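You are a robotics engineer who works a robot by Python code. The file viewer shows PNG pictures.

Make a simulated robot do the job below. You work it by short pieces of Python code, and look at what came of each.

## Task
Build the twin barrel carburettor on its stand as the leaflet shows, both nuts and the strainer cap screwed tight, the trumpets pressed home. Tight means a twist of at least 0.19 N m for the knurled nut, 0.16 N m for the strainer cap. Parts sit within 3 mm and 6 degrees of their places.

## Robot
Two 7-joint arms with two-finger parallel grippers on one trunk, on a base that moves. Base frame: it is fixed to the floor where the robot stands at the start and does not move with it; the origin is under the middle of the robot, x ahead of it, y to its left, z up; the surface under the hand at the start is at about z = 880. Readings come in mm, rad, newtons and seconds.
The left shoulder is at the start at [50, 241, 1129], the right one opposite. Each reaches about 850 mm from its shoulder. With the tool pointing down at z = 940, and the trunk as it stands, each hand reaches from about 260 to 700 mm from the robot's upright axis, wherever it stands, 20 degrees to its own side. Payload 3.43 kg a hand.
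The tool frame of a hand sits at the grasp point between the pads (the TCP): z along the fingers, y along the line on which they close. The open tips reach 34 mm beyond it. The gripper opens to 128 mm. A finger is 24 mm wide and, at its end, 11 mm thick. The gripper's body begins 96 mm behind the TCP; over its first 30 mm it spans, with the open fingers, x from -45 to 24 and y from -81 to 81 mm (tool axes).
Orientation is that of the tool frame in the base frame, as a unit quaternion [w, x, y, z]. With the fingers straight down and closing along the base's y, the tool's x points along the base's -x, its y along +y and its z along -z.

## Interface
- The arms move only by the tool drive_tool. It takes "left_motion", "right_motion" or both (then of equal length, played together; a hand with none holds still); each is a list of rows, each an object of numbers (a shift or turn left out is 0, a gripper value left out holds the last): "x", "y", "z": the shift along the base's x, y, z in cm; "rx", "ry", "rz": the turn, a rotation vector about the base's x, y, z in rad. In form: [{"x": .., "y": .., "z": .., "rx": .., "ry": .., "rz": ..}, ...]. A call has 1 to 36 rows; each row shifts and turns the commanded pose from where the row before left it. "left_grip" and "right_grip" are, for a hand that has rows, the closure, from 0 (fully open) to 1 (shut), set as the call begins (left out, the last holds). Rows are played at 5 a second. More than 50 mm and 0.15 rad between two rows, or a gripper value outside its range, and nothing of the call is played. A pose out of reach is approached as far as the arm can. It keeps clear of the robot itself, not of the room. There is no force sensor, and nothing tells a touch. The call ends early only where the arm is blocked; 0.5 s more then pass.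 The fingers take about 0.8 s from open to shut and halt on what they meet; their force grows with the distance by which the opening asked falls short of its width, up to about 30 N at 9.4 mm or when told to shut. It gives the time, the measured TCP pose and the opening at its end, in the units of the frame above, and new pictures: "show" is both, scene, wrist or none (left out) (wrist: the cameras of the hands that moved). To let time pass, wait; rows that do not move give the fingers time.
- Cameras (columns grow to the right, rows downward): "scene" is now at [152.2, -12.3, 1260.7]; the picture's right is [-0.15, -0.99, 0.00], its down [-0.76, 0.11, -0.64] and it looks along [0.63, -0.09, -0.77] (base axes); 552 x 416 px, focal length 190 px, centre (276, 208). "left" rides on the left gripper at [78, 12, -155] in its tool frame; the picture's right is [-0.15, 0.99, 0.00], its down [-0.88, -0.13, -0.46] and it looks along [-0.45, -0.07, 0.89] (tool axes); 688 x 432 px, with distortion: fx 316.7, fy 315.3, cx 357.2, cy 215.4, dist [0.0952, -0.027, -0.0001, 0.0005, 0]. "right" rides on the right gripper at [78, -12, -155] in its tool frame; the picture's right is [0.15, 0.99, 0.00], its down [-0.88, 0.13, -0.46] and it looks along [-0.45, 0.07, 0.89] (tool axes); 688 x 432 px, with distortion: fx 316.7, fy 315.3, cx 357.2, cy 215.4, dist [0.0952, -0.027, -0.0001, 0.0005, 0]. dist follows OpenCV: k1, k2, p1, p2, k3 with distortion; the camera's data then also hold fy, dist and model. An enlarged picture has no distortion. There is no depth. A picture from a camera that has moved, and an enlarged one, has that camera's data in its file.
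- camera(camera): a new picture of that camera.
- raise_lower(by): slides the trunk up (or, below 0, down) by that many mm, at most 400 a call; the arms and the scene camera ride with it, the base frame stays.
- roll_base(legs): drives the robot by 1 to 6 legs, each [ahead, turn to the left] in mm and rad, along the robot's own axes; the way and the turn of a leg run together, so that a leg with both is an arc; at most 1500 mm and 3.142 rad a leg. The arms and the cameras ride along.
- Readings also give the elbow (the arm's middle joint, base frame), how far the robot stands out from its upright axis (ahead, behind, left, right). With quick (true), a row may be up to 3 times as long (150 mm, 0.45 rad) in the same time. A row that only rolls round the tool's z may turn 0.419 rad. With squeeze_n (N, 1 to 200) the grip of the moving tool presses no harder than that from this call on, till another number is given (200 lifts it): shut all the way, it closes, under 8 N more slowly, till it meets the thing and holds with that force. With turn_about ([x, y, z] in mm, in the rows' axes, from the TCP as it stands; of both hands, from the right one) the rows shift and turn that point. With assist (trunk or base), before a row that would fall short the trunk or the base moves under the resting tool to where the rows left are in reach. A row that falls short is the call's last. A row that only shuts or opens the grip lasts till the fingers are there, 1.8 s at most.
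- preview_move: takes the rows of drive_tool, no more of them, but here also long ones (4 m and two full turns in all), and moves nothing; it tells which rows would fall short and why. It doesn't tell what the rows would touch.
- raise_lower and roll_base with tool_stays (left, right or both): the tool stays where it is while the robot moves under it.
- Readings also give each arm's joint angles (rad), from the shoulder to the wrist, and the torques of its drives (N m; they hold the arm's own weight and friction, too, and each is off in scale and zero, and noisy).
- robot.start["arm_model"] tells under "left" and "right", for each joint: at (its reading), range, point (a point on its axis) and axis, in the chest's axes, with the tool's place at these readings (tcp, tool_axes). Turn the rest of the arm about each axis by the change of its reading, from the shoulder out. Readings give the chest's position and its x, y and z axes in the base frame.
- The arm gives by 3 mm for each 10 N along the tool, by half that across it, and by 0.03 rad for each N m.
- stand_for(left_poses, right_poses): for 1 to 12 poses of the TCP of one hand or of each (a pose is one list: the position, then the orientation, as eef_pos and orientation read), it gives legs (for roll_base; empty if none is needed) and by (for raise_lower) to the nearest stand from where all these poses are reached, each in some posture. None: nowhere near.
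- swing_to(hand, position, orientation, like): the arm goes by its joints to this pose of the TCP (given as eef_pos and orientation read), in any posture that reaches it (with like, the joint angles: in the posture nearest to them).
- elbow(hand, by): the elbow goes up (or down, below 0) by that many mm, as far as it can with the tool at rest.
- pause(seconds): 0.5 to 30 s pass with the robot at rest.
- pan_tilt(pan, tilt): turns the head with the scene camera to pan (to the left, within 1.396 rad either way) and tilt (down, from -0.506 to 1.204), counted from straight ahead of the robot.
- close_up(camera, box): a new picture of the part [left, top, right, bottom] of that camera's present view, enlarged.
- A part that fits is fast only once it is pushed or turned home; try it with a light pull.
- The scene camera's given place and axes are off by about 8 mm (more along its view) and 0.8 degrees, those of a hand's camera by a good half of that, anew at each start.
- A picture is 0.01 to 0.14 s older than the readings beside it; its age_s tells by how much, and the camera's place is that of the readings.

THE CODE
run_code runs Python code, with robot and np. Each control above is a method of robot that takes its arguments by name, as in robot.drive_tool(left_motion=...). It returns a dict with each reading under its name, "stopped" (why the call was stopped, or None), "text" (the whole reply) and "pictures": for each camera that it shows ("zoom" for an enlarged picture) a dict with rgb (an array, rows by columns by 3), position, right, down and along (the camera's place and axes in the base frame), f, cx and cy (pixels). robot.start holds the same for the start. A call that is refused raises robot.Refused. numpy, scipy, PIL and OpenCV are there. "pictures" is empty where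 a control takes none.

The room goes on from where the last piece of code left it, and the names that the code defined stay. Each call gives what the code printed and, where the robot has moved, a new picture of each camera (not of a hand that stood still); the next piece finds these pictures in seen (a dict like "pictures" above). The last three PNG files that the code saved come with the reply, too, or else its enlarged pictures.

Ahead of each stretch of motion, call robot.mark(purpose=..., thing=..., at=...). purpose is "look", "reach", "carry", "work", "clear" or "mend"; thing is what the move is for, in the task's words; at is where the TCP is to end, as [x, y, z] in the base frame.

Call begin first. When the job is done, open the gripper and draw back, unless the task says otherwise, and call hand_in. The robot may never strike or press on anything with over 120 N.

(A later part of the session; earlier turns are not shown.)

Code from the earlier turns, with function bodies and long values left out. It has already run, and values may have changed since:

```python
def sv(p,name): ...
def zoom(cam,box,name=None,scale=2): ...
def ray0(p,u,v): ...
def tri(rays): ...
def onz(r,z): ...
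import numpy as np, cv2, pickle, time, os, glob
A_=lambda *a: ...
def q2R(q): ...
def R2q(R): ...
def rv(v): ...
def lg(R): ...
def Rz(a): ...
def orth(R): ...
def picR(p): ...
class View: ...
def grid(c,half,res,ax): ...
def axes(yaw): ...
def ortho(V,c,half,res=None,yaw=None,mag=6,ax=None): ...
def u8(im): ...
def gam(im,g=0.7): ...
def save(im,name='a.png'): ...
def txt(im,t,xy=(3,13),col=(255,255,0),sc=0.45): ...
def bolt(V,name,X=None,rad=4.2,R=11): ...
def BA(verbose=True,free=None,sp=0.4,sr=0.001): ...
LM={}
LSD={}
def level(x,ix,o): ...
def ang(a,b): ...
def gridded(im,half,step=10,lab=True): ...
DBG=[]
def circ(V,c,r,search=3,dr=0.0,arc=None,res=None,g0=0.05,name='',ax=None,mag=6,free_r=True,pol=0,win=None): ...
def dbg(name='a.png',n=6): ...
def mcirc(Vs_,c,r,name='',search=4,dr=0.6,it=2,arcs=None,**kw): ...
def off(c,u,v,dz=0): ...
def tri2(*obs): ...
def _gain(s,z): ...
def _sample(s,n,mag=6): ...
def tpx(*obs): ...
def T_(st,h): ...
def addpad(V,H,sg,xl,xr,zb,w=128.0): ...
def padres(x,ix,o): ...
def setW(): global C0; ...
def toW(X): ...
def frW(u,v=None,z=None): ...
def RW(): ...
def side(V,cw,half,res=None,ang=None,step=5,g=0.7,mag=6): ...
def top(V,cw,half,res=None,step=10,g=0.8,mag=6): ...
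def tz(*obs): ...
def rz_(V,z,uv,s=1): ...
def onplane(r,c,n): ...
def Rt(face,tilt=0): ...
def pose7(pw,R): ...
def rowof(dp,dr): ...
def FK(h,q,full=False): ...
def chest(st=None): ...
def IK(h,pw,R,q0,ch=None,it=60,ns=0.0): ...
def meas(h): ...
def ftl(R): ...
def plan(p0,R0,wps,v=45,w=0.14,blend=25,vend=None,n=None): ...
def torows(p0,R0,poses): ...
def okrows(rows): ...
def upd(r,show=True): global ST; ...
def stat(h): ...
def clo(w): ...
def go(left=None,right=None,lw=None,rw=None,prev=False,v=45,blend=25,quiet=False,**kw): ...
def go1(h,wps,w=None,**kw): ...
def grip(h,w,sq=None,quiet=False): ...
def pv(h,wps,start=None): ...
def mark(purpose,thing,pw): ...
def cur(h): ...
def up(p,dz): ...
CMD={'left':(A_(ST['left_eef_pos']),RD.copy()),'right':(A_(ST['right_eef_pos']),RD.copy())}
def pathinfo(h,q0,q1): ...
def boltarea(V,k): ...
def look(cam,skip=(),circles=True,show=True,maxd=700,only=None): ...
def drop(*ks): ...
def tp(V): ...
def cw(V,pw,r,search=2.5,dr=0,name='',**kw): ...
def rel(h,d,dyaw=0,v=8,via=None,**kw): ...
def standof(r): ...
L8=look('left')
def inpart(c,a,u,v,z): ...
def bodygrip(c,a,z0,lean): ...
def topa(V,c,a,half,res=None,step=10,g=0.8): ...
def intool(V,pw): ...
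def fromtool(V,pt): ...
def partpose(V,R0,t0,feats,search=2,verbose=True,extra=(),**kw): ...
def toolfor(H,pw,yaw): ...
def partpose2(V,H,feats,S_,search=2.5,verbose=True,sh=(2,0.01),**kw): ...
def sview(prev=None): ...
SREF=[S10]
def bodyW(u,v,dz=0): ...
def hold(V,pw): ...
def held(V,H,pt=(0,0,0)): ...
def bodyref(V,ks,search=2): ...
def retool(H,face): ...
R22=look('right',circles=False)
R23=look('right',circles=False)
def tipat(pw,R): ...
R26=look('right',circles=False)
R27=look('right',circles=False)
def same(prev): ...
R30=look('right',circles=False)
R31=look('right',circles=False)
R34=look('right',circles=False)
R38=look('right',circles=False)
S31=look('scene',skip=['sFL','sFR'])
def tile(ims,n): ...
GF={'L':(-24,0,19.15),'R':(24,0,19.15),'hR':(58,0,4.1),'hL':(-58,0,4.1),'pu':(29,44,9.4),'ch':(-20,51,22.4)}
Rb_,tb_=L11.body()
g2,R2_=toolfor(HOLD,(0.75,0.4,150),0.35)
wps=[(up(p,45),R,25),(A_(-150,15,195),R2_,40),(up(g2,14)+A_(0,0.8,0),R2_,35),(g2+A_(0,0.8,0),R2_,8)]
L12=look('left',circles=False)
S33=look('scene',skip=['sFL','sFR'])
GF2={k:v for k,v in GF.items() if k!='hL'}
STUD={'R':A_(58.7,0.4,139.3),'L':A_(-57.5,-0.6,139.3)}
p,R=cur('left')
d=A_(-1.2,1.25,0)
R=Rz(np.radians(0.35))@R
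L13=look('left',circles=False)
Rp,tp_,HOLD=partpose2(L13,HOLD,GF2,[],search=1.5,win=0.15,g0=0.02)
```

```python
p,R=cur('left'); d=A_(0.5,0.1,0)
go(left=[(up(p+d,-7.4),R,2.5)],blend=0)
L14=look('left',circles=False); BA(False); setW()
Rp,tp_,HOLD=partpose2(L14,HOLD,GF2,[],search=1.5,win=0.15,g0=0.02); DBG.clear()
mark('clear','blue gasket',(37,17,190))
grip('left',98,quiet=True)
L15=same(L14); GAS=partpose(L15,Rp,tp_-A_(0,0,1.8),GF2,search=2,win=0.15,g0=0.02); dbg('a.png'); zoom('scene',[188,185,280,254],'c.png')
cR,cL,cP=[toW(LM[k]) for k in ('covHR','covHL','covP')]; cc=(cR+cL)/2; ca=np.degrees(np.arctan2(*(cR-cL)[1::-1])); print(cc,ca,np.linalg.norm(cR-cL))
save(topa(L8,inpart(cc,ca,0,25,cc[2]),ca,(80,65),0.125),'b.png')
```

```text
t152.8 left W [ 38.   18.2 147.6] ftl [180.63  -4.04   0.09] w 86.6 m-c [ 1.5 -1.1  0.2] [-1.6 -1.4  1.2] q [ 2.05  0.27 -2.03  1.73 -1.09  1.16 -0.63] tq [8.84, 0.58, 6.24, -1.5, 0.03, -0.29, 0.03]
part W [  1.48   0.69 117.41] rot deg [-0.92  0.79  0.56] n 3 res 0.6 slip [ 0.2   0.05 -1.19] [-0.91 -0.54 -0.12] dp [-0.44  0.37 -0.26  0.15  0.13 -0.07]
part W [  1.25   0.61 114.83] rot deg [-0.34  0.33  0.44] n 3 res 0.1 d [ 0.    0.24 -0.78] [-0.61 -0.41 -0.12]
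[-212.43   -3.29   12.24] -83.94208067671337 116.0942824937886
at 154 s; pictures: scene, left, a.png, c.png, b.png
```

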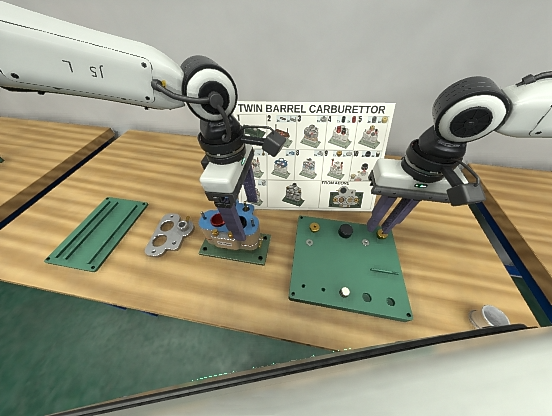

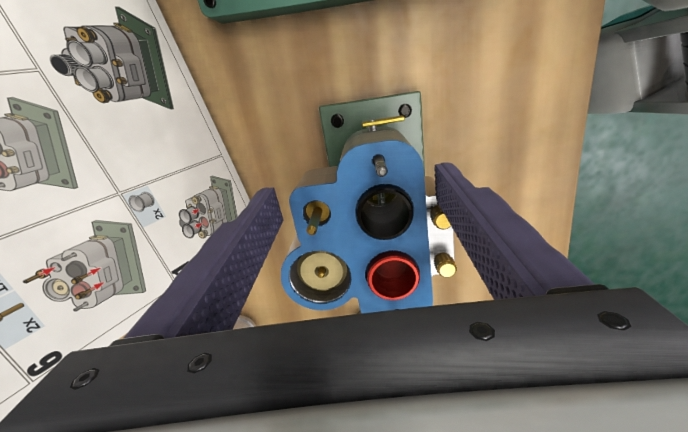

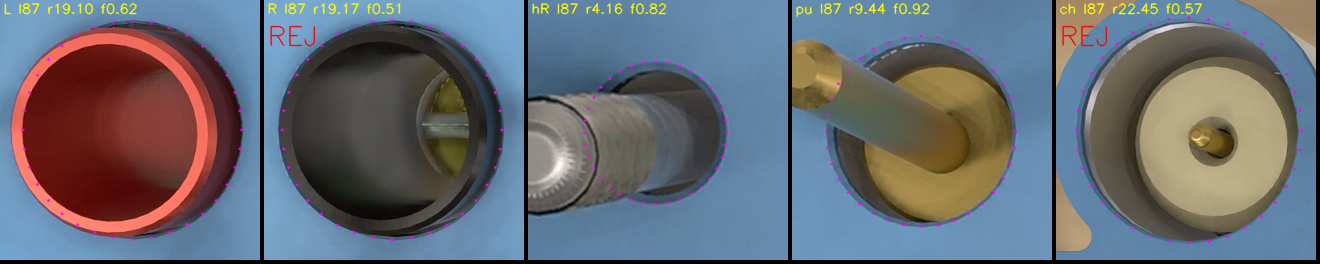

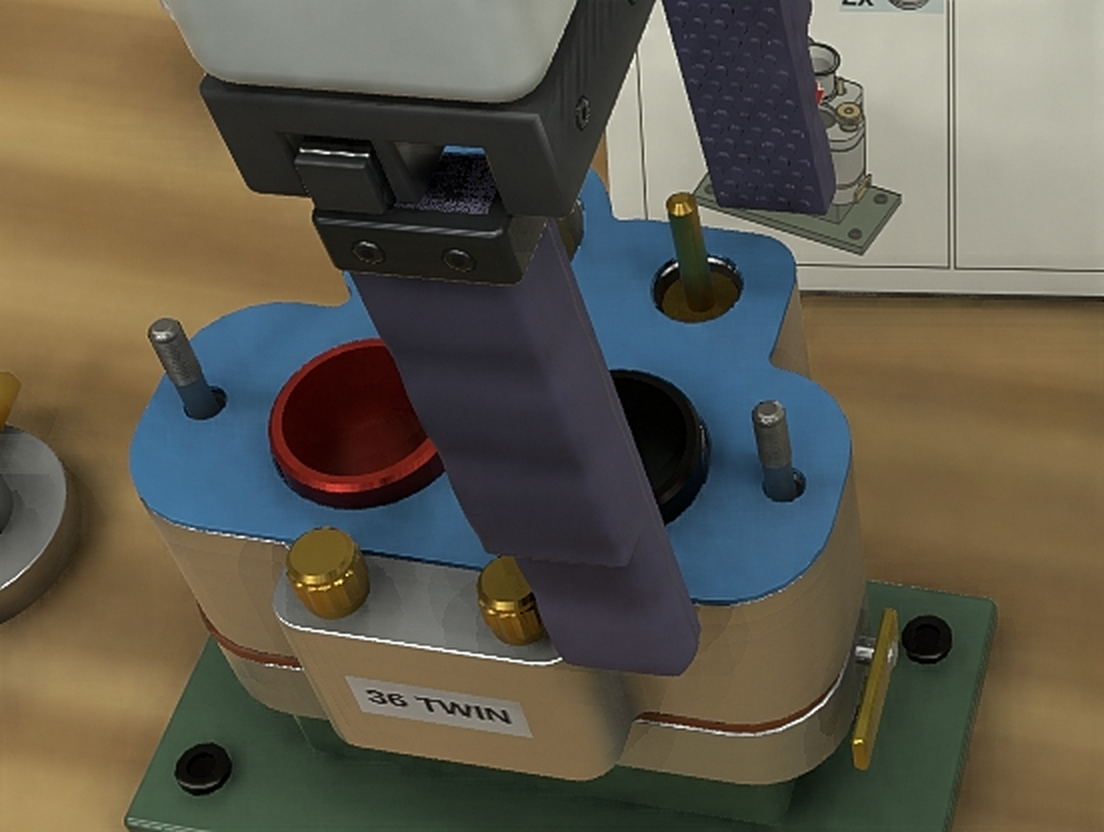

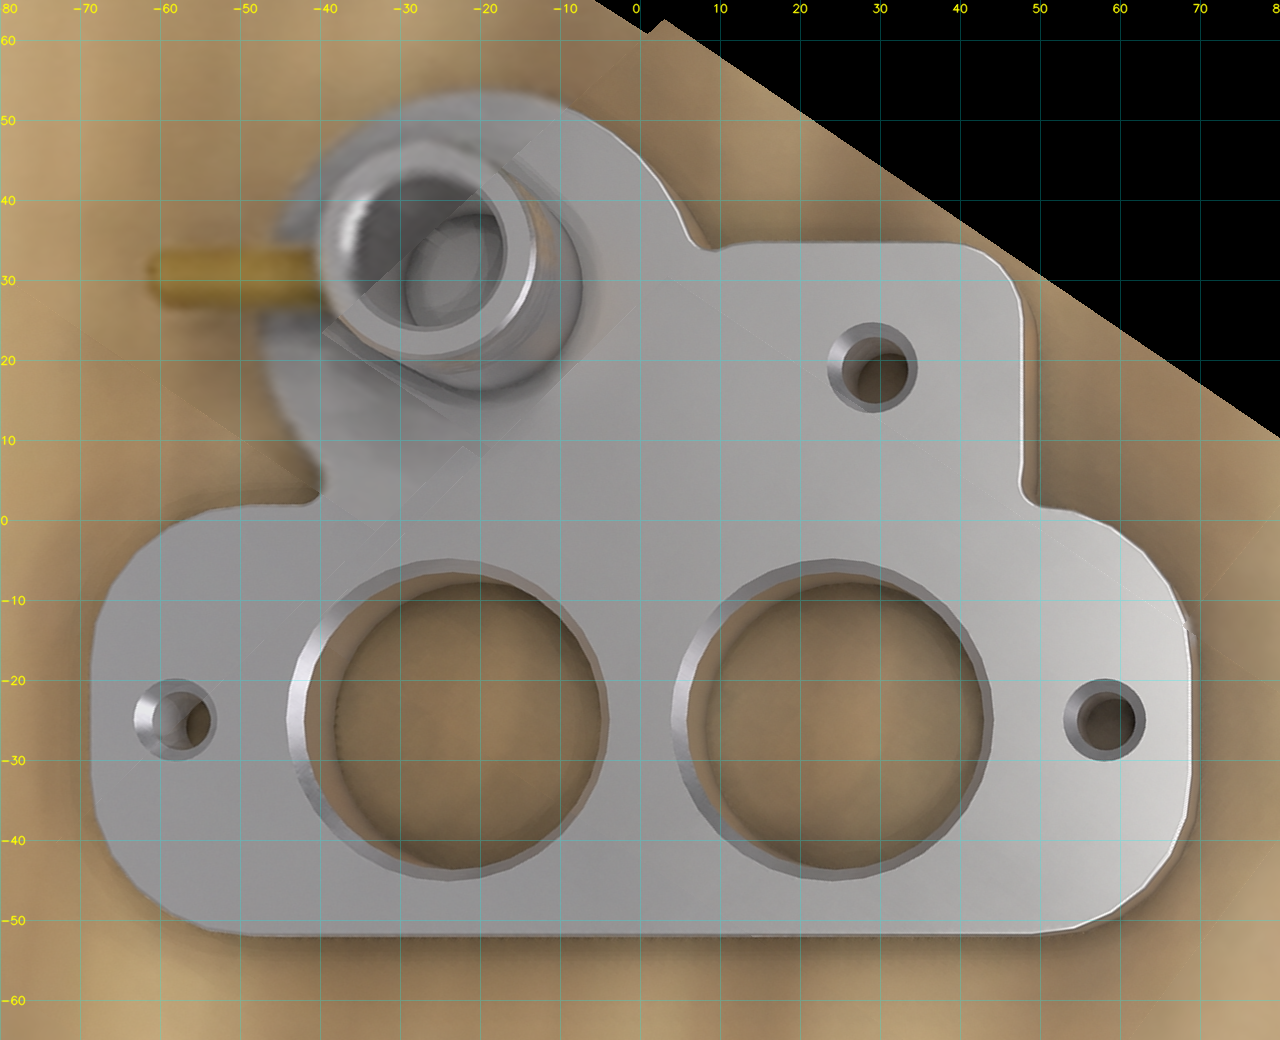

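```python
CMD['left']=(CMD['left'][0]+RW()@A_(0.9,-1.7,0),CMD['left'][1]); CMD['right']=(CMD['right'][0]+RW()@A_(0.6,-1.0,0),CMD['right'][1])
p,R=cur('left')
go(left=[(up(p,42),R,18)],quiet=True)
R=Rt(ca+180); g=inpart(cc,ca,39,16.5,34+2.2)
wps=[(A_(-90,-10,185),Rt(150,-2)),(up(g,60),R,35),(g,R,12)]
go(left=wps,prev=True,blend=30)
mark('reach','top cover',g)
go(left=wps,lw=103,blend=30)
L16=look('left'); S35=look('scene',skip=['sFL','sFR']); BA(2); setW(); SREF[0]=S35; save(tile(L16.ims+S35.ims,12),'b.png')
print(tp(L16)[0],ftl(tp(L16)[1]),g)
CF={'L':(-24,0,20.1),'R':(24,0,20.1),'hR':(58,0,5.15),'hL':(-58,0,5.15),'pu':(29,44,5.66)}
Rp,tp_=partpose(L16,RW()@Rz(np.radians(ca)),frW(cc),CF); DBG.clear()
print(intool(L16,toW(tp_+Rp@A_(39,16.5,0))))
cw(S35,(25.1,0.8,120.4),15.15,1.5,name='black'); cw(S35,(-22.7,0.3,120.4),15.15,1.5,name='red');cw(S35,(-19,51.5,114.3),22.4,1.5,name='gasket ch'); cw(S35,(30,44.7,114.3),9.45,1.5,name='gasket pu');dbg('a.png')
```

```text
preview 17 every row is in reach
t158.7 left W [-192.2  -39.5   37. ] ftl [96.39 -0.04  0.34] w 102.7 m-c [-0.3  0.9  0.8] [-1.3  5.9  5.9] q [ 1.81  0.88 -2.13  1.86 -1.53  1.17 -2.42] tq [7.94, -1.93, 6.28, 0.45, 0.03, -0.12, 0.11]
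scene [-7.31  5.21  0.76 -7.91  3.25  4.51] sd [0.25 0.36 0.37 0.49 0.42 0.38]
left [-1.7  -0.27  1.55 12.7   0.71  1.39] sd [0.18 0.18 0.4  0.8  0.73 0.48]
right [ 0.86  2.04  6.84 -0.05 -4.53  5.14] sd [0.12 0.11 0.4  0.41 0.38 0.37]
88 left n 4 rms 0.03 dp [-0.38  0.23 -0.87  0.16 -0.05 -0.07] []
89 scene n 6 rms 0.03 dp [ 0.05 -0.02  0.01  0.07  0.06 -0.03] []
[-192.32  -39.92   36.06] [96.24 -0.1   0.34] [-191.9   -40.33   36.2 ]
part W [-212.41   -3.46   12.48] rot deg [  0.05  -0.02 -83.97] n 4 res 0.2 d [-0.16  0.04  0.24] [-0.05 -0.01 -0.02]
[ 0.59 -0.48 23.57]
black scene [ 25.25   0.66 120.4 ] r 15.15 f 0.93 rms 0.07
red scene [-22.97  -0.26 120.4 ] r 15.13 f 1.00 rms 0.10
gasket ch scene [-18.86  50.87 114.3 ] r 21.91 f 0.58 rms 0.11
gasket pu scene [ 30.02  44.37 114.3 ] r 8.99 f 0.68 rms 0.07
at 159 s; pictures: scene, left, b.png, a.png
```

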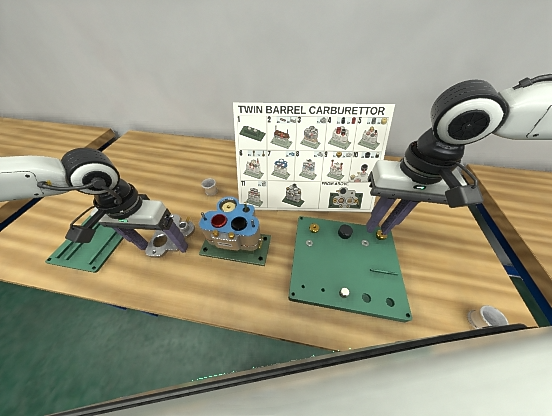

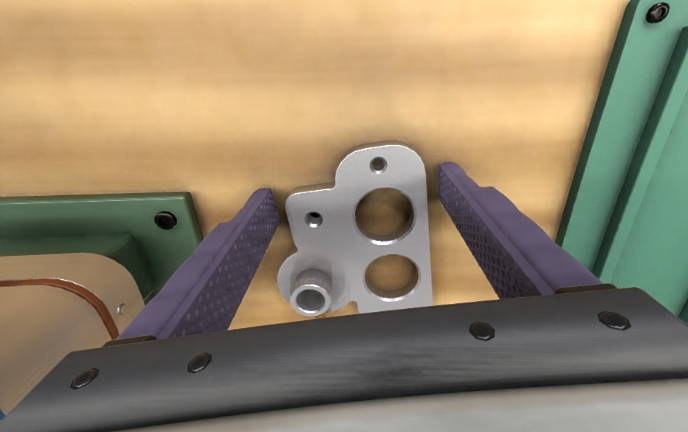

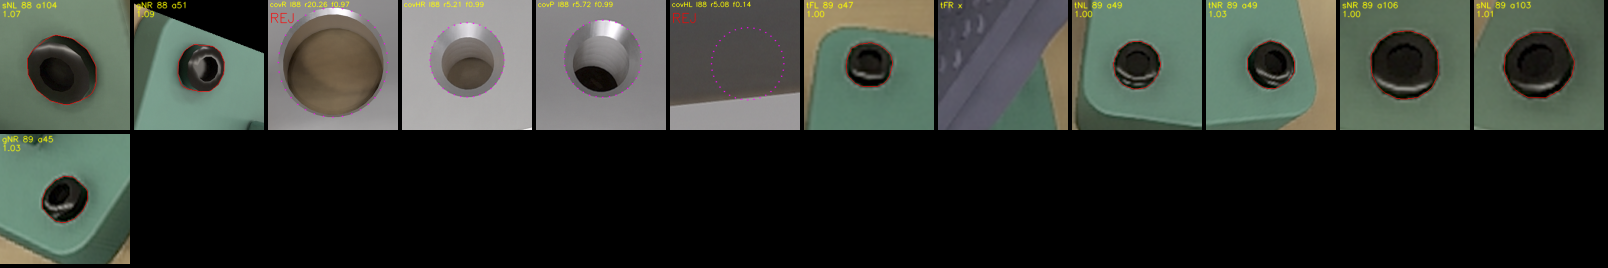

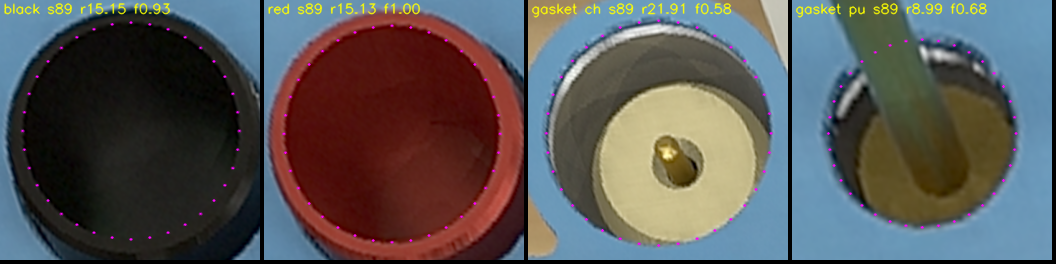

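```python
drop('covR','covHR','covP','covHL')
Rb_,tb_=L16.body(); HOLD=(Rb_.T@Rp,Rb_.T@(tp_-tb_)); HOLD[1][1]+=0.48
grip('left',0,sq=200)
g2,R2_=toolfor(HOLD,(0.85,0.1,142+12.2+6),0.5); print(g2,ftl(R2_))
p,R=cur('left'); mark('carry','top cover',up(g2,-34))
wps=[(up(p,30),R,15),(A_(-185,-30,150),Rt(135),35),(A_(-110,0,198),Rt(172),35),(up(g2,14),R2_,35),(g2,R2_,8)]
go(left=wps,blend=25)
L17=look('left',circles=False); S36=sview(); BA(False); setW(); save(tile(L17.ims,12),'b.png')
Rp,tp_,HOLD=partpose2(L17,HOLD,CF,[S36],search=2); print(tp(L17)[0],cur('left')[0],len(L17.obs)); dbg('a.png')
for k in ('hL','hR','pu'): print(k,toW(tp_+Rp@A_(CF[k][0],CF[k][1],-12)))
```

```text
t159.9 left W [-191.7  -40.5   36.1] ftl [96.4   0.08  0.35] w 86.7 m-c [ 0.2 -0.1 -0. ] [0.7 6.3 5.9] q [ 1.81  0.88 -2.13  1.86 -1.53  1.17 -2.42] tq [8.03, -1.91, 6.21, 0.51, -0.04, 0.0, 0.24]
[ 39.07  17.09 183.77] [180.7   -0.12   0.38]
t164.2 left W [ 40.2  17.2 183.8] ftl [180.66  -0.14   0.39] w 86.7 m-c [1.1 0.1 0.1] [-0.1 -0.5 -0.8] q [ 2.09  0.24 -1.95  1.69 -1.08  1.3  -0.61] tq [9.68, 2.33, 6.85, -1.56, 0.09, 0.01, -0.01]
part W [  0.97  -0.14 160.91] rot deg [ 0.24 -0.77  0.28] n 8 res 1.8 slip [-0.39 -0.01  1.28] [0.15 0.52 0.08] dp [-0.26  0.8   2.11 -1.23 -0.03  0.4 ]
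[ 39.51  16.71 185.95] [ 39.06  17.08 183.79] 2
hL [-56.86  -0.37 148.13]
hR [ 59.13   0.19 149.69]
pu [ 29.91  44.05 149.48]
at 164 s; pictures: scene, left, b.png, a.png
```

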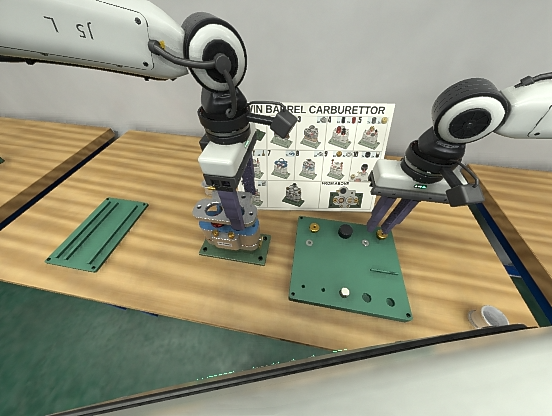

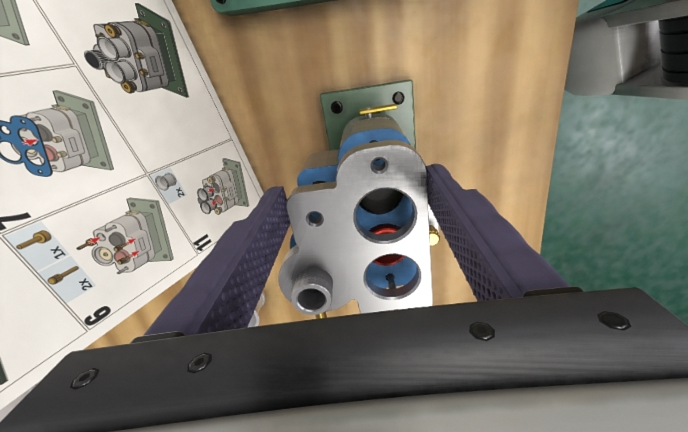

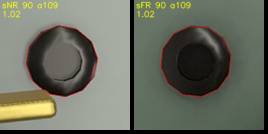

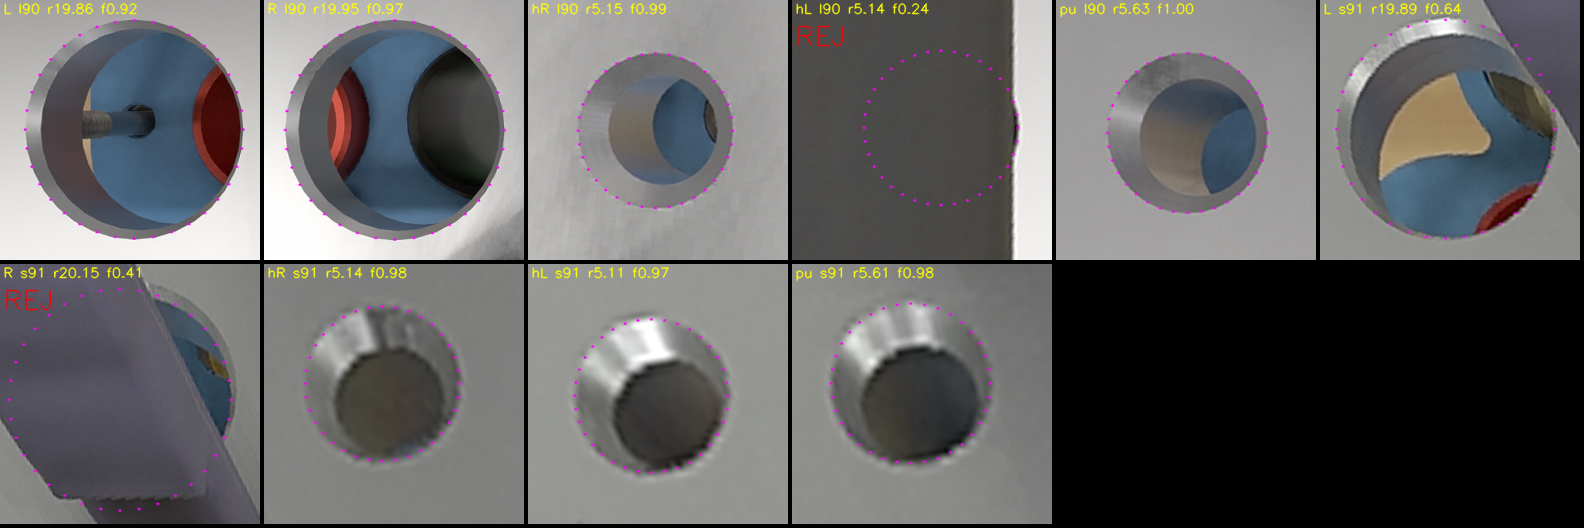

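```python
p,R=cur('left'); d=A_(-0.05,0.2,0); R=rv(RW()@np.radians([-0.15,0.6,0.15]))@R
go(left=[(up(p+d,-3),R,3),(up(p+d,-26),R,4.5)],blend=0)
L18=look('left',circles=False); S37=look('scene',skip=['sFL','sFR']); BA(2); setW(); SREF[0]=S37
Rp,tp_,HOLD=partpose2(L18,HOLD,CF,[S37],search=2); print(tp(L18)[0],cur('left')[0],len(L18.obs)); dbg('a.png'); zoom('scene',[188,175,280,244],'c.png')
```

```text
t166.1 left W [ 40.1  17.7 157.4] ftl [181.07   0.31   0.62] w 86.7 m-c [ 1.1  0.4 -0.3] [-1.7 -3.   3.8] q [ 2.05  0.22 -1.98  1.7  -1.12  1.26 -0.58] tq [9.44, 1.44, 6.95, -1.66, -0.05, -0.06, 0.13]
scene [-7.27  5.21  0.78 -7.9   3.22  4.52] sd [0.25 0.36 0.37 0.49 0.42 0.37]
left [-1.68 -0.29  1.57 12.53  0.85  1.43] sd [0.18 0.18 0.4  0.79 0.73 0.48]
right [ 0.85  2.03  6.85 -0.04 -4.51  5.14] sd [0.12 0.11 0.4  0.41 0.38 0.37]
92 left n 2 rms 0.03 dp [-0.21  0.65  0.08  0.25  0.08  0.06] []
93 scene n 6 rms 0.01 dp [-0.    0.04  0.04  0.01  0.02 -0.07] []
part W [  0.74   0.01 133.7 ] rot deg [-0.11 -0.19  0.68] n 8 res 0.6 slip [ 0.05  0.01 -0.08] [-0.06  0.11 -0.01] dp [-0.2   0.81  0.66 -0.84  0.22  0.38]
[ 39.42  17.26 158.11] [ 39.    17.27 157.8 ] 2
at 166 s; pictures: scene, left, a.png, c.png
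```

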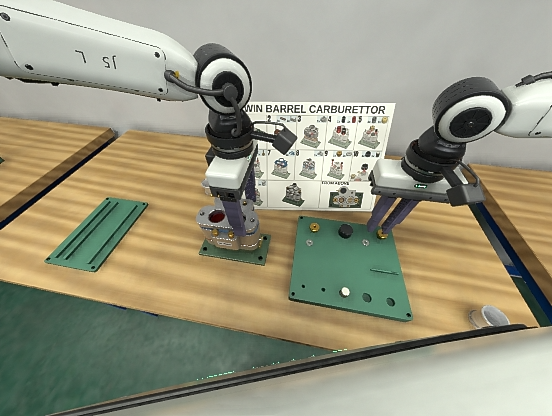

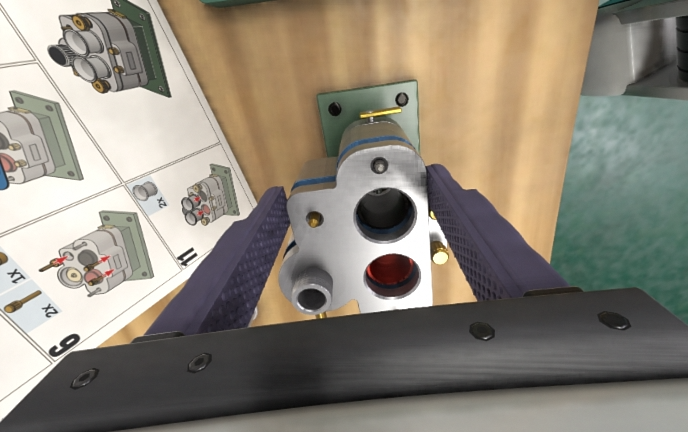

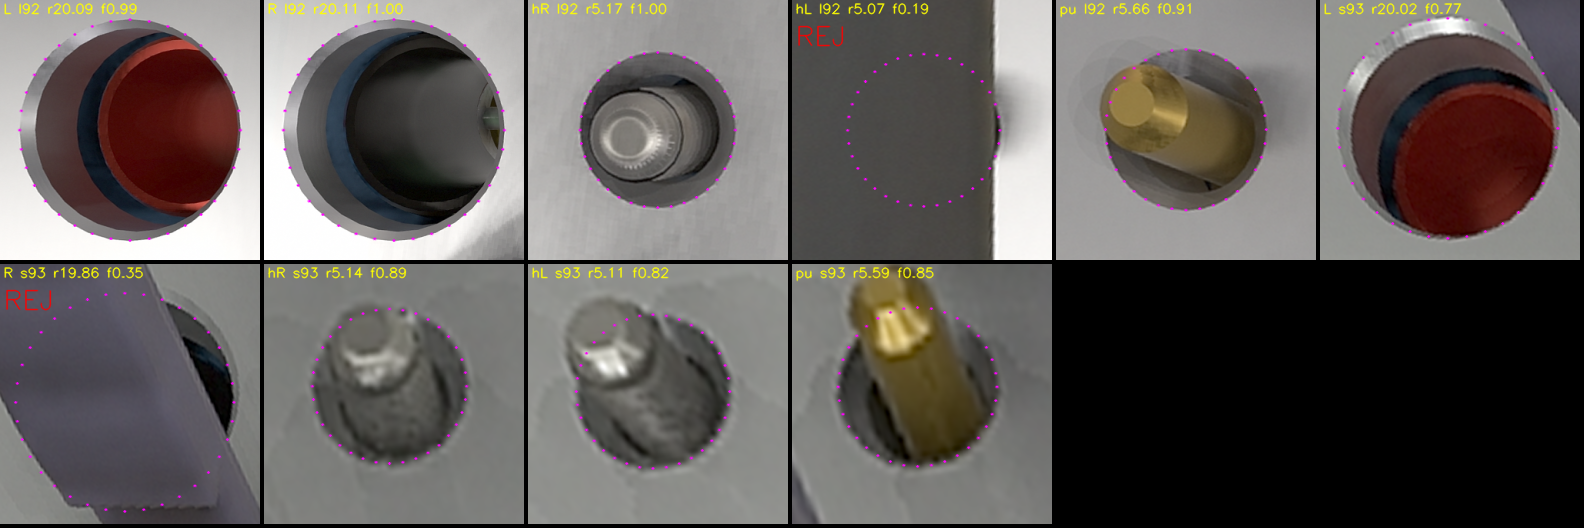

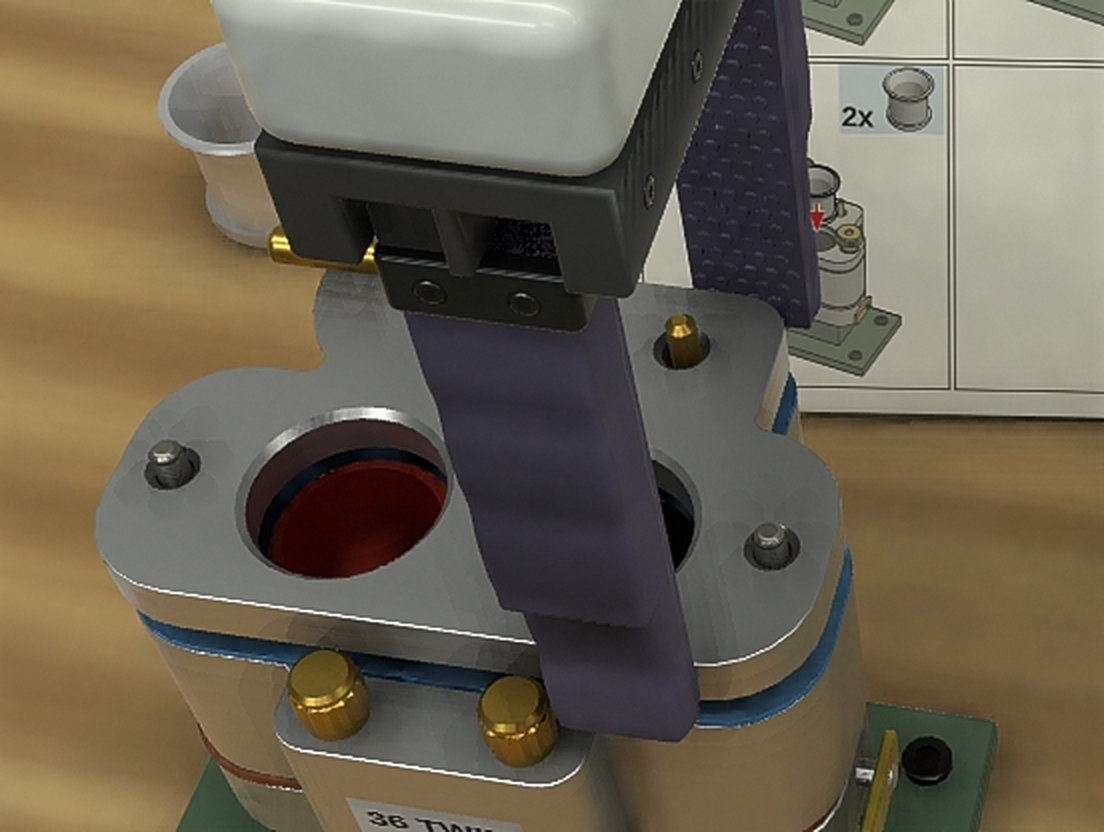

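```python
p,R=cur('left'); d=A_(0.15,0.2,0)
go(left=[(up(p+d,-8.6),R,2.5)],blend=0)
L19=look('left',circles=False); S38=sview(); BA(False); setW()
Rp,tp_,HOLD=partpose2(L19,HOLD,CF,[S38],search=2); print(tp(L19)[0],cur('left')[0],len(L19.obs)); DBG.clear(); zoom('scene',[188,180,280,249],'c.png')
```

```text
t167.3 left W [ 38.   18.3 150.6] ftl [180.98   0.63   0.67] w 86.7 m-c [-1.1  0.8  1.4] [-2.6  2.5  2.2] q [ 2.04  0.22 -1.99  1.7  -1.13  1.25 -0.58] tq [9.64, 0.9, 6.64, -1.24, -0.04, -0.07, 0.15]
part W [  0.72   0.73 126.24] rot deg [-0.12 -0.11  0.66] n 8 res 0.7 slip [ 0.05  0.01 -0.07] [-0.07  0.11 -0.01] dp [-0.76 -1.21 -0.05 -1.22  0.5   0.52]
[ 39.45  17.93 150.47] [ 39.18  17.46 149.17] 2
at 167 s; pictures: scene, left, c.png
```

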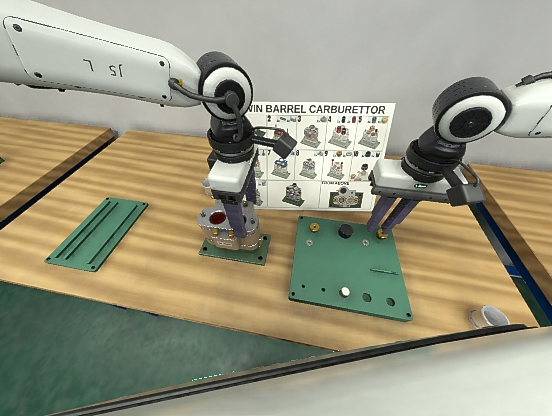

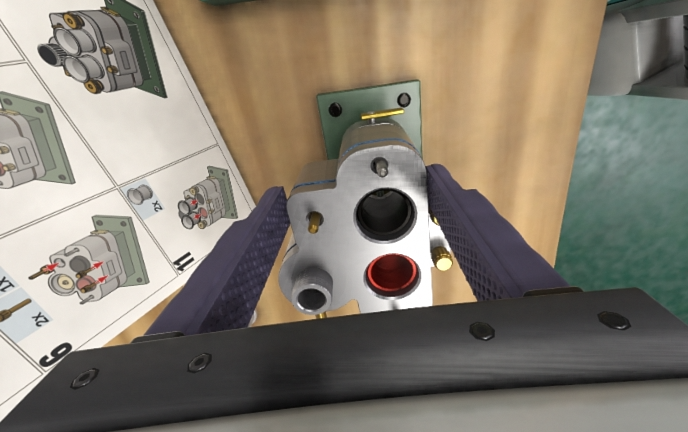

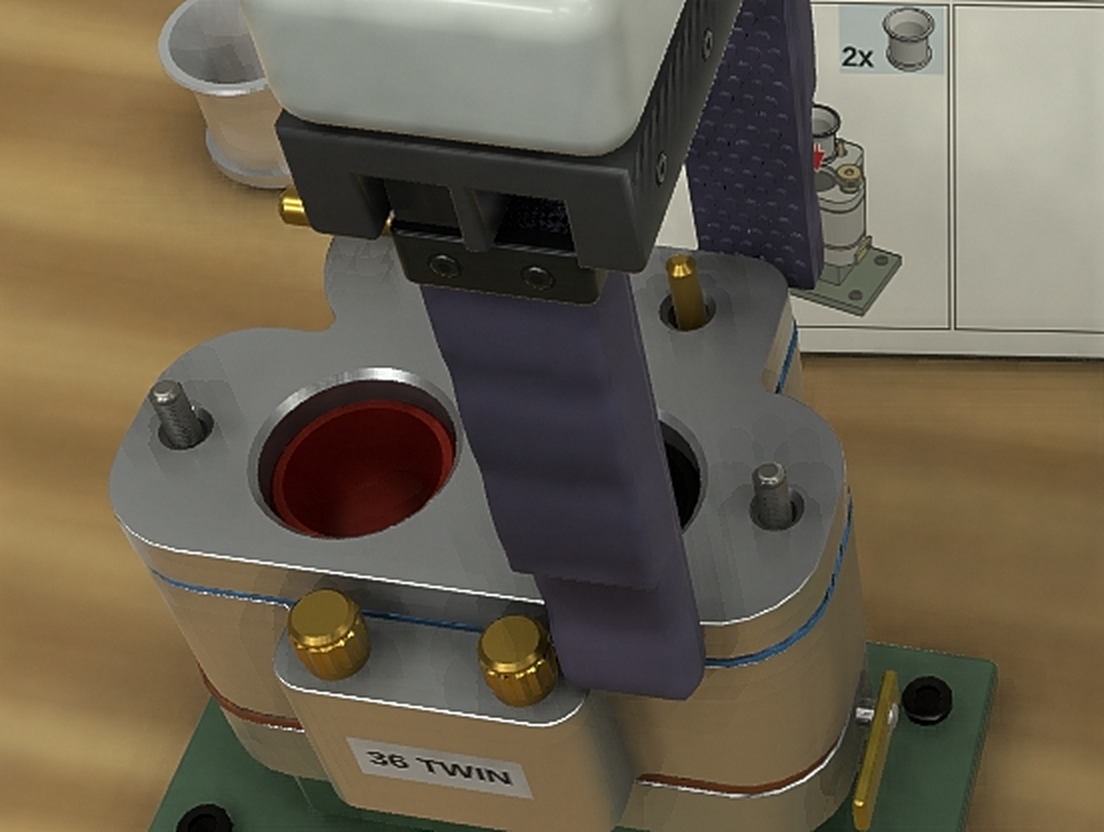

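```python
mark('clear','top cover',(-300,40,190))
grip('left',100,quiet=True)
L20=same(L19); COV=partpose(L20,Rp,tp_,{k:CF[k] for k in ('L','R','hR','pu')},extra=[sview()]); DBG.clear()
p,R=cur('left')
go(left=[(up(p,45),R,20),(A_(-120,30,200),Rt(170)),(A_(-300,40,190),Rt(160))],blend=25)
w=toW(LM['wR']); print(w)
g=A_(w[0],w[1],26+34)
mark('reach','right washer',g)
go(right=[(up(g,25),Rt(90),25),(up(g,3.2),Rt(90),8)],rw=30,blend=5)
R40=look('right'); S39=look('scene',skip=['sFL','sFR']); BA(2); setW(); SREF[0]=S39; save(tile(R40.ims+S39.ims,12),'b.png')
print(tp(R40)[0],ftl(tp(R40)[1]),g,intool(R40,toW(LM['wR'])),toW(LM['wR']))
w=toW(LM['wR']); wl=toW(LM['wL'])
save(tile([top(R40,w,12,0.04,2),side(R40,w,(12,12),0.04,step=2),side(S39,wl,(12,12),0.04,step=2)],3),'c.png')
```

```text
part W [  0.09   1.87 126.6 ] rot deg [0.3  0.53 0.6 ] n 7 res 12.7 d [1.28 0.24 0.37] [ 0.48 -0.6  -0.06]
t170.8 left W [-299.6   39.2  188.2] ftl [160.39  -0.16   0.2 ] w 99.8 m-c [ 0.4 -0.8 -1.8] [-4.3 -1.4  6.8] q [ 2.01  0.76 -2.06  1.26 -1.22  1.51 -1.82] tq [9.75, -4.11, 6.01, -0.8, -0.02, -0.13, 0.08]
[343.02  54.3   27.7 ]
t172.5 right W [342.8  54.2  63.5] ftl [90.16 -0.23 -0.04] w 30.2 m-c [-0.2 -0.1  0.3] [-3.9 -0.7  2.7] q [ 1.88  1.13 -2.12  2.2   1.53 -1.28  1.37] tq [8.98, -3.18, 5.64, -0.49, -0.14, 0.09, -0.02]
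scene [-7.31  5.18  0.76 -7.91  3.24  4.52] sd [0.25 0.36 0.37 0.49 0.42 0.37]
left [-1.7  -0.28  1.54 12.7   0.83  1.4 ] sd [0.18 0.18 0.39 0.79 0.72 0.48]
right [ 0.85  2.04  6.82 -0.05 -4.53  5.15] sd [0.12 0.11 0.4  0.41 0.38 0.37]
98 right n 2 rms 0.02 dp [-0.02  0.05  0.07  0.1  -0.06 -0.16] []
99 scene n 6 rms 0.03 dp [ 0.07 -0.02  0.05  0.05  0.07 -0.02] []
[342.79  54.15  63.59] [90.23 -0.3  -0.06] [343.02  54.3   60.  ] [-0.35 -0.19 35.88] [343.02  54.31  27.71]
at 172 s; pictures: scene, right, left, b.png, c.png
```

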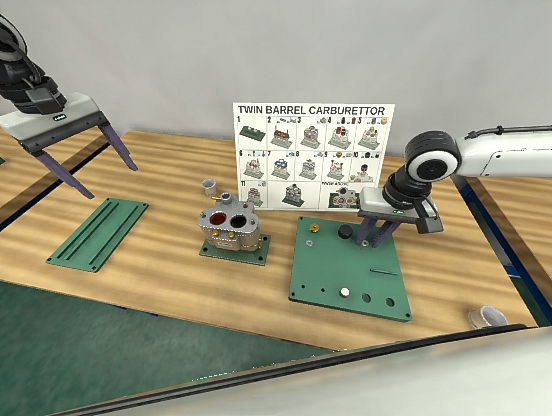

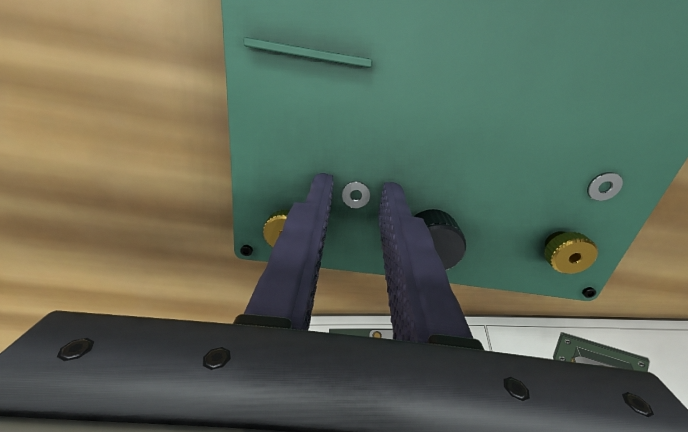

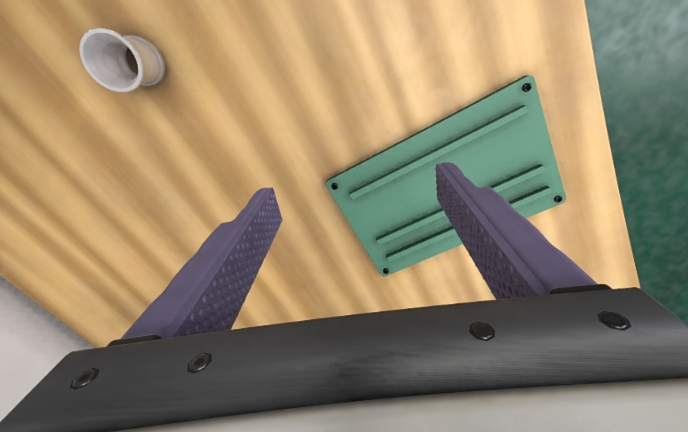

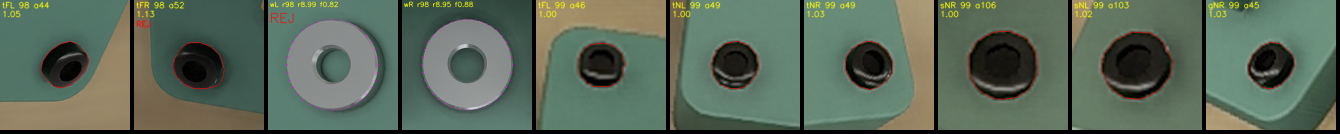

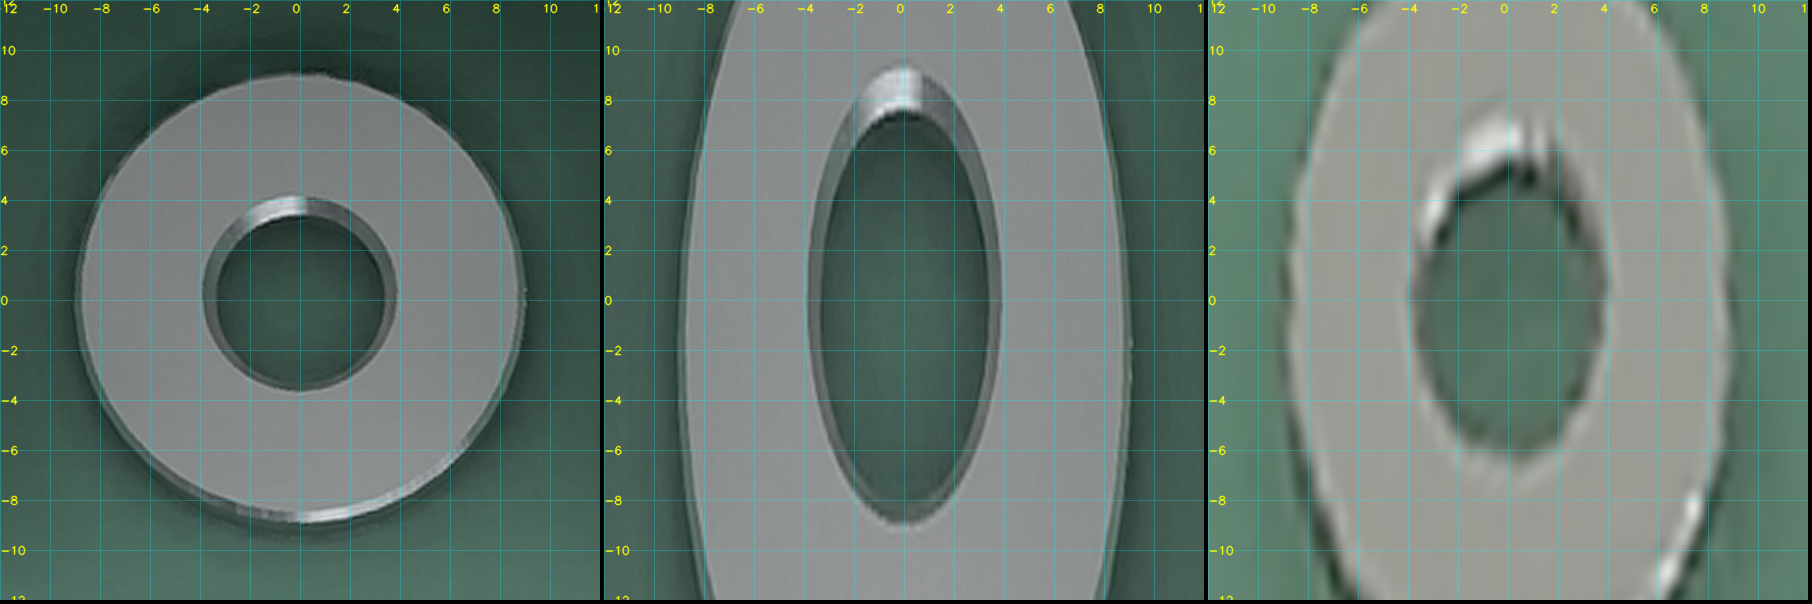

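```python
drop('wR')
p,R=cur('right')
go(right=[(p+A_(0.15,0.2,-3.8),rv(RW()@np.radians([0.2,0,0]))@R,2)],rw=24)
grip('right',0,sq=10)
R41=look('right'); BA(False); setW(); print(tp(R41)[0],ftl(tp(R41)[1]))
c=cw(R41,(343,54.3,28),3.9,1.5,name='hole'); HOLD=hold(R41,c); print(HOLD[1])
p,R=cur('right'); mark('carry','right washer',(58.7,0.4,161))
go(right=[(up(p,15),R,6)])
R42=look('right'); BA(False); setW(); t_=held(R42,HOLD); print(t_); cw(R42,t_,3.9,1.5,name='hole'); cw(R42,t_,8.75,1.5,name='rim'); dbg('a.png')
S40=sview(); save(tile([top(R42,t_,12,0.04,2),side(S40,t_,(20,12),0.04,step=2)],3),'c.png')
```

```text
t173.2 right W [342.1  53.7  59.8] ftl [90.04  0.21  0.15] w 25.8 m-c [-1.  -0.8  0.4] [0.1 2.6 0.7] q [ 1.87  1.13 -2.12  2.21  1.51 -1.27  1.38] tq [8.8, -2.14, 4.57, 0.05, 0.08, -0.38, -0.05]
t174.5 right W [342.4  53.5  59.7] ftl [90.04  0.11  0.02] w 16.0 m-c [-0.7 -1.   0.3] [-1.5  0.3  0.7] q [ 1.87  1.13 -2.12  2.21  1.51 -1.28  1.37] tq [7.9, -2.93, 5.22, -0.46, -0.07, -0.02, -0.02]
[342.91  54.1   59.66] [90.14  0.16  0.04]
hole right [343.    53.63  28.  ] r 3.89 f 0.29 rms 0.06
[ 0.55 -0.11 31.66]
t175.6 right W [343.7  53.   75. ] ftl [90.04  0.11  0.02] w 16.0 m-c [ 0.5 -1.5  0.6] [-1.5  0.3  0.7] q [ 1.9   1.14 -2.09  2.22  1.54 -1.31  1.37] tq [8.89, -2.88, 6.06, -0.75, -0.02, -0.12, -0.05]
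[343.06  52.93  43.28]
hole right [343.7   52.46  43.28] r 3.93 f 0.33 rms 0.05
rim right [342.26  52.13  43.28] r 8.66 f 0.37 rms 0.06
at 176 s; pictures: scene, right, a.png, c.png
```

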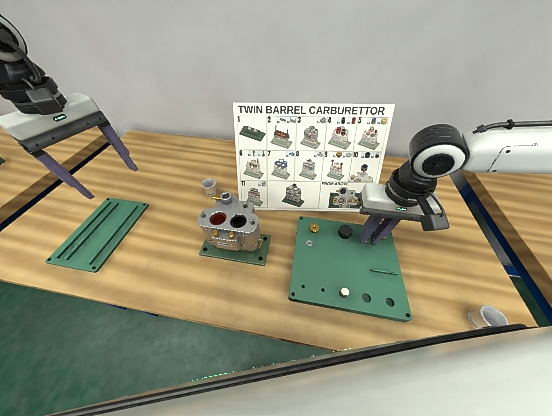

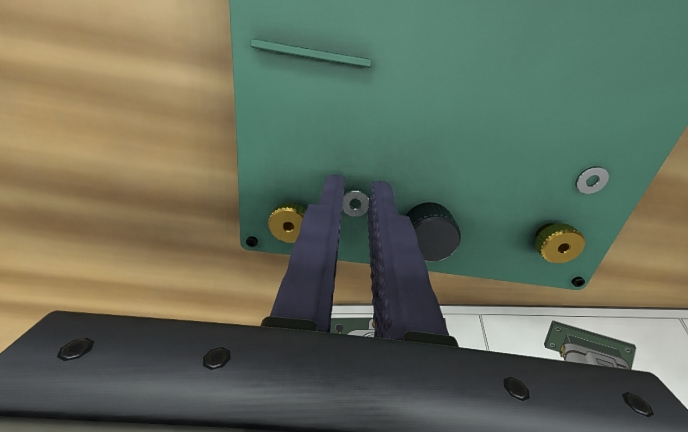

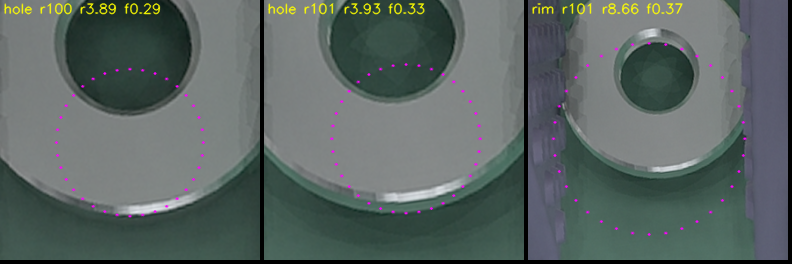

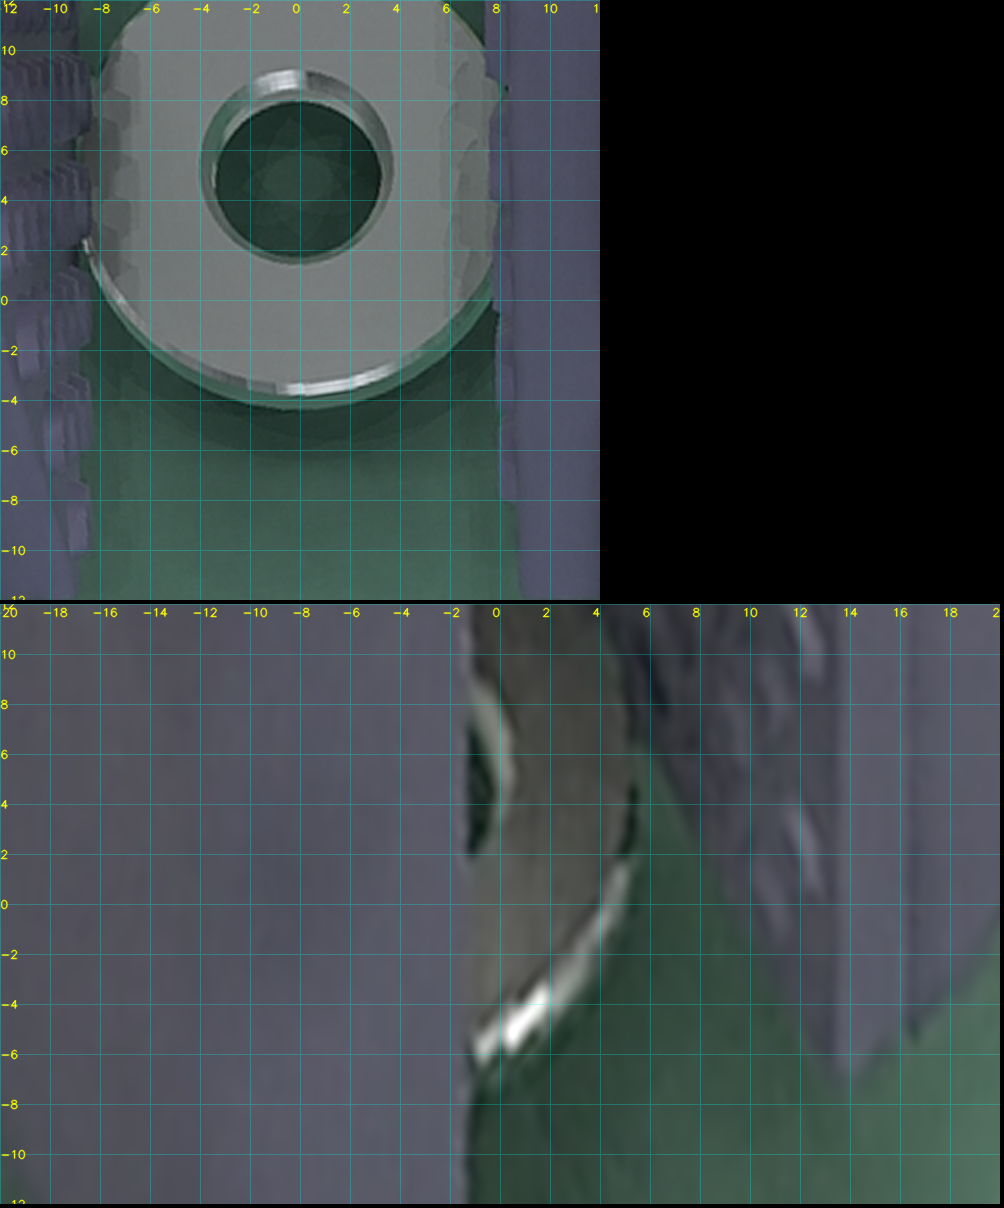

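```python
c=cw(R42,t_+A_(0,5.3,0),3.9,1.5,name='hole'); HOLD=hold(R42,c); print(HOLD[1])
g2,R2_=toolfor(HOLD,up(STUD['R'],7),0); print(g2,ftl(R2_))
p,R=cur('right')
wps=[(up(p,50),R,30),(A_(170,10,190),R2_),(up(g2,13),R2_,30),(g2,R2_,7)]
go(right=wps,blend=25)
R43=look('right',circles=False); S41=look('scene',skip=['sFL','sFR']); BA(False); setW(); SREF[0]=S41
COV=partpose(S41,RW()@Rz(np.radians(0.6)),frW(0.7,0.5,126.3),{k:CF[k] for k in ('L','hL')},extra=[])
def covref(V,ks,search=2):
    for k in ks:
        f=CF[k]; X=LM.get('C'+k,COV[1]+COV[0]@A_(f[0],f[1],0))
        if not V.vis(X,8): continue
        c,rr,fr,rms=circ(V,X,f[2],search,name=k)
        if fr>0.6 and abs(rr-f[2])<0.15+0.01*f[2]: V.obs['C'+k]=(V.norm(c),0.1 if V.cam!='scene' else 0.15); LM.setdefault('C'+k,X.copy())
        else: txt(DBG[-1],'REJ',(3,45),(255,0,0),0.9)
covref(S39,['L','R','hL','hR','pu']); covref(S41,['L','R','hL','hR','pu']); DBG.clear(); covref(R43,['L','R','hL','pu']); BA(2); setW()
for k in CF: 
    if 'C'+k in LM: print(k,toW(LM['C'+k]),LSD['C'+k])
t_=held(R43,HOLD); print(tp(R43)[0],cur('right')[0],t_); c=cw(R43,t_,3.9,2.5,name='hole'); dbg('a.png')
save(tile([top(R43,STUD['R'],10,0.04,2),side(S41,STUD['R'],(15,15),0.06,step=5)],3),'c.png')
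```

```text
hole right [342.92  58.23  43.28] r 3.88 f 0.84 rms 0.01
[-4.75  0.01 31.68]
[ 58.75  -4.47 177.96] [90.22  0.2   0.03]
t178.5 right W [ 59.3  -3.9 177.7] ftl [90.05  0.11  0.02] w 16.0 m-c [ 0.6  0.5 -0.3] [-1.6 -0.3 -3. ] q [ 1.98  0.19 -1.81  1.72  1.95 -1.37  1.77] tq [12.83, 1.19, 6.28, -2.33, -0.18, 0.05, 0.01]
part W [  0.78   0.5  126.47] rot deg [-0.    0.01  0.65] n 2 res 0.0 d [-0.03 -0.08  0.17] [ 0.01 -0.    0.05]
scene [-7.35  5.15  0.76 -7.97  3.32  4.56] sd [0.24 0.35 0.36 0.48 0.41 0.36]
left [-1.7  -0.28  1.54 12.71  0.77  1.46] sd [0.18 0.18 0.39 0.79 0.72 0.47]
right [ 0.85  2.06  6.83 -0.02 -4.61  5.22] sd [0.12 0.11 0.39 0.4  0.37 0.35]
103 right n 5 rms 0.02 dp [-0.97 -0.08 -0.33 -0.57  0.29  0.24] []
104 scene n 10 rms 0.06 dp [ 0.03 -0.05  0.02  0.04  0.05 -0.03] []
L [-23.04   0.04 126.85] [0.69 0.31 1.06]
R [ 24.85   0.56 126.93] [0.57 0.17 0.97]
hR [ 58.69   1.02 126.39] [57.35  3.33 81.85]
hL [-57.19  -0.18 126.5 ] [0.66 0.38 0.96]
[ 59.74  -4.85 177.29] [ 58.75  -4.49 177.93] [ 59.7    0.03 145.63]
hole right [ 59.71   0.05 145.63] r 3.88 f 0.65 rms 0.02
at 179 s; pictures: scene, right, a.png, c.png
```

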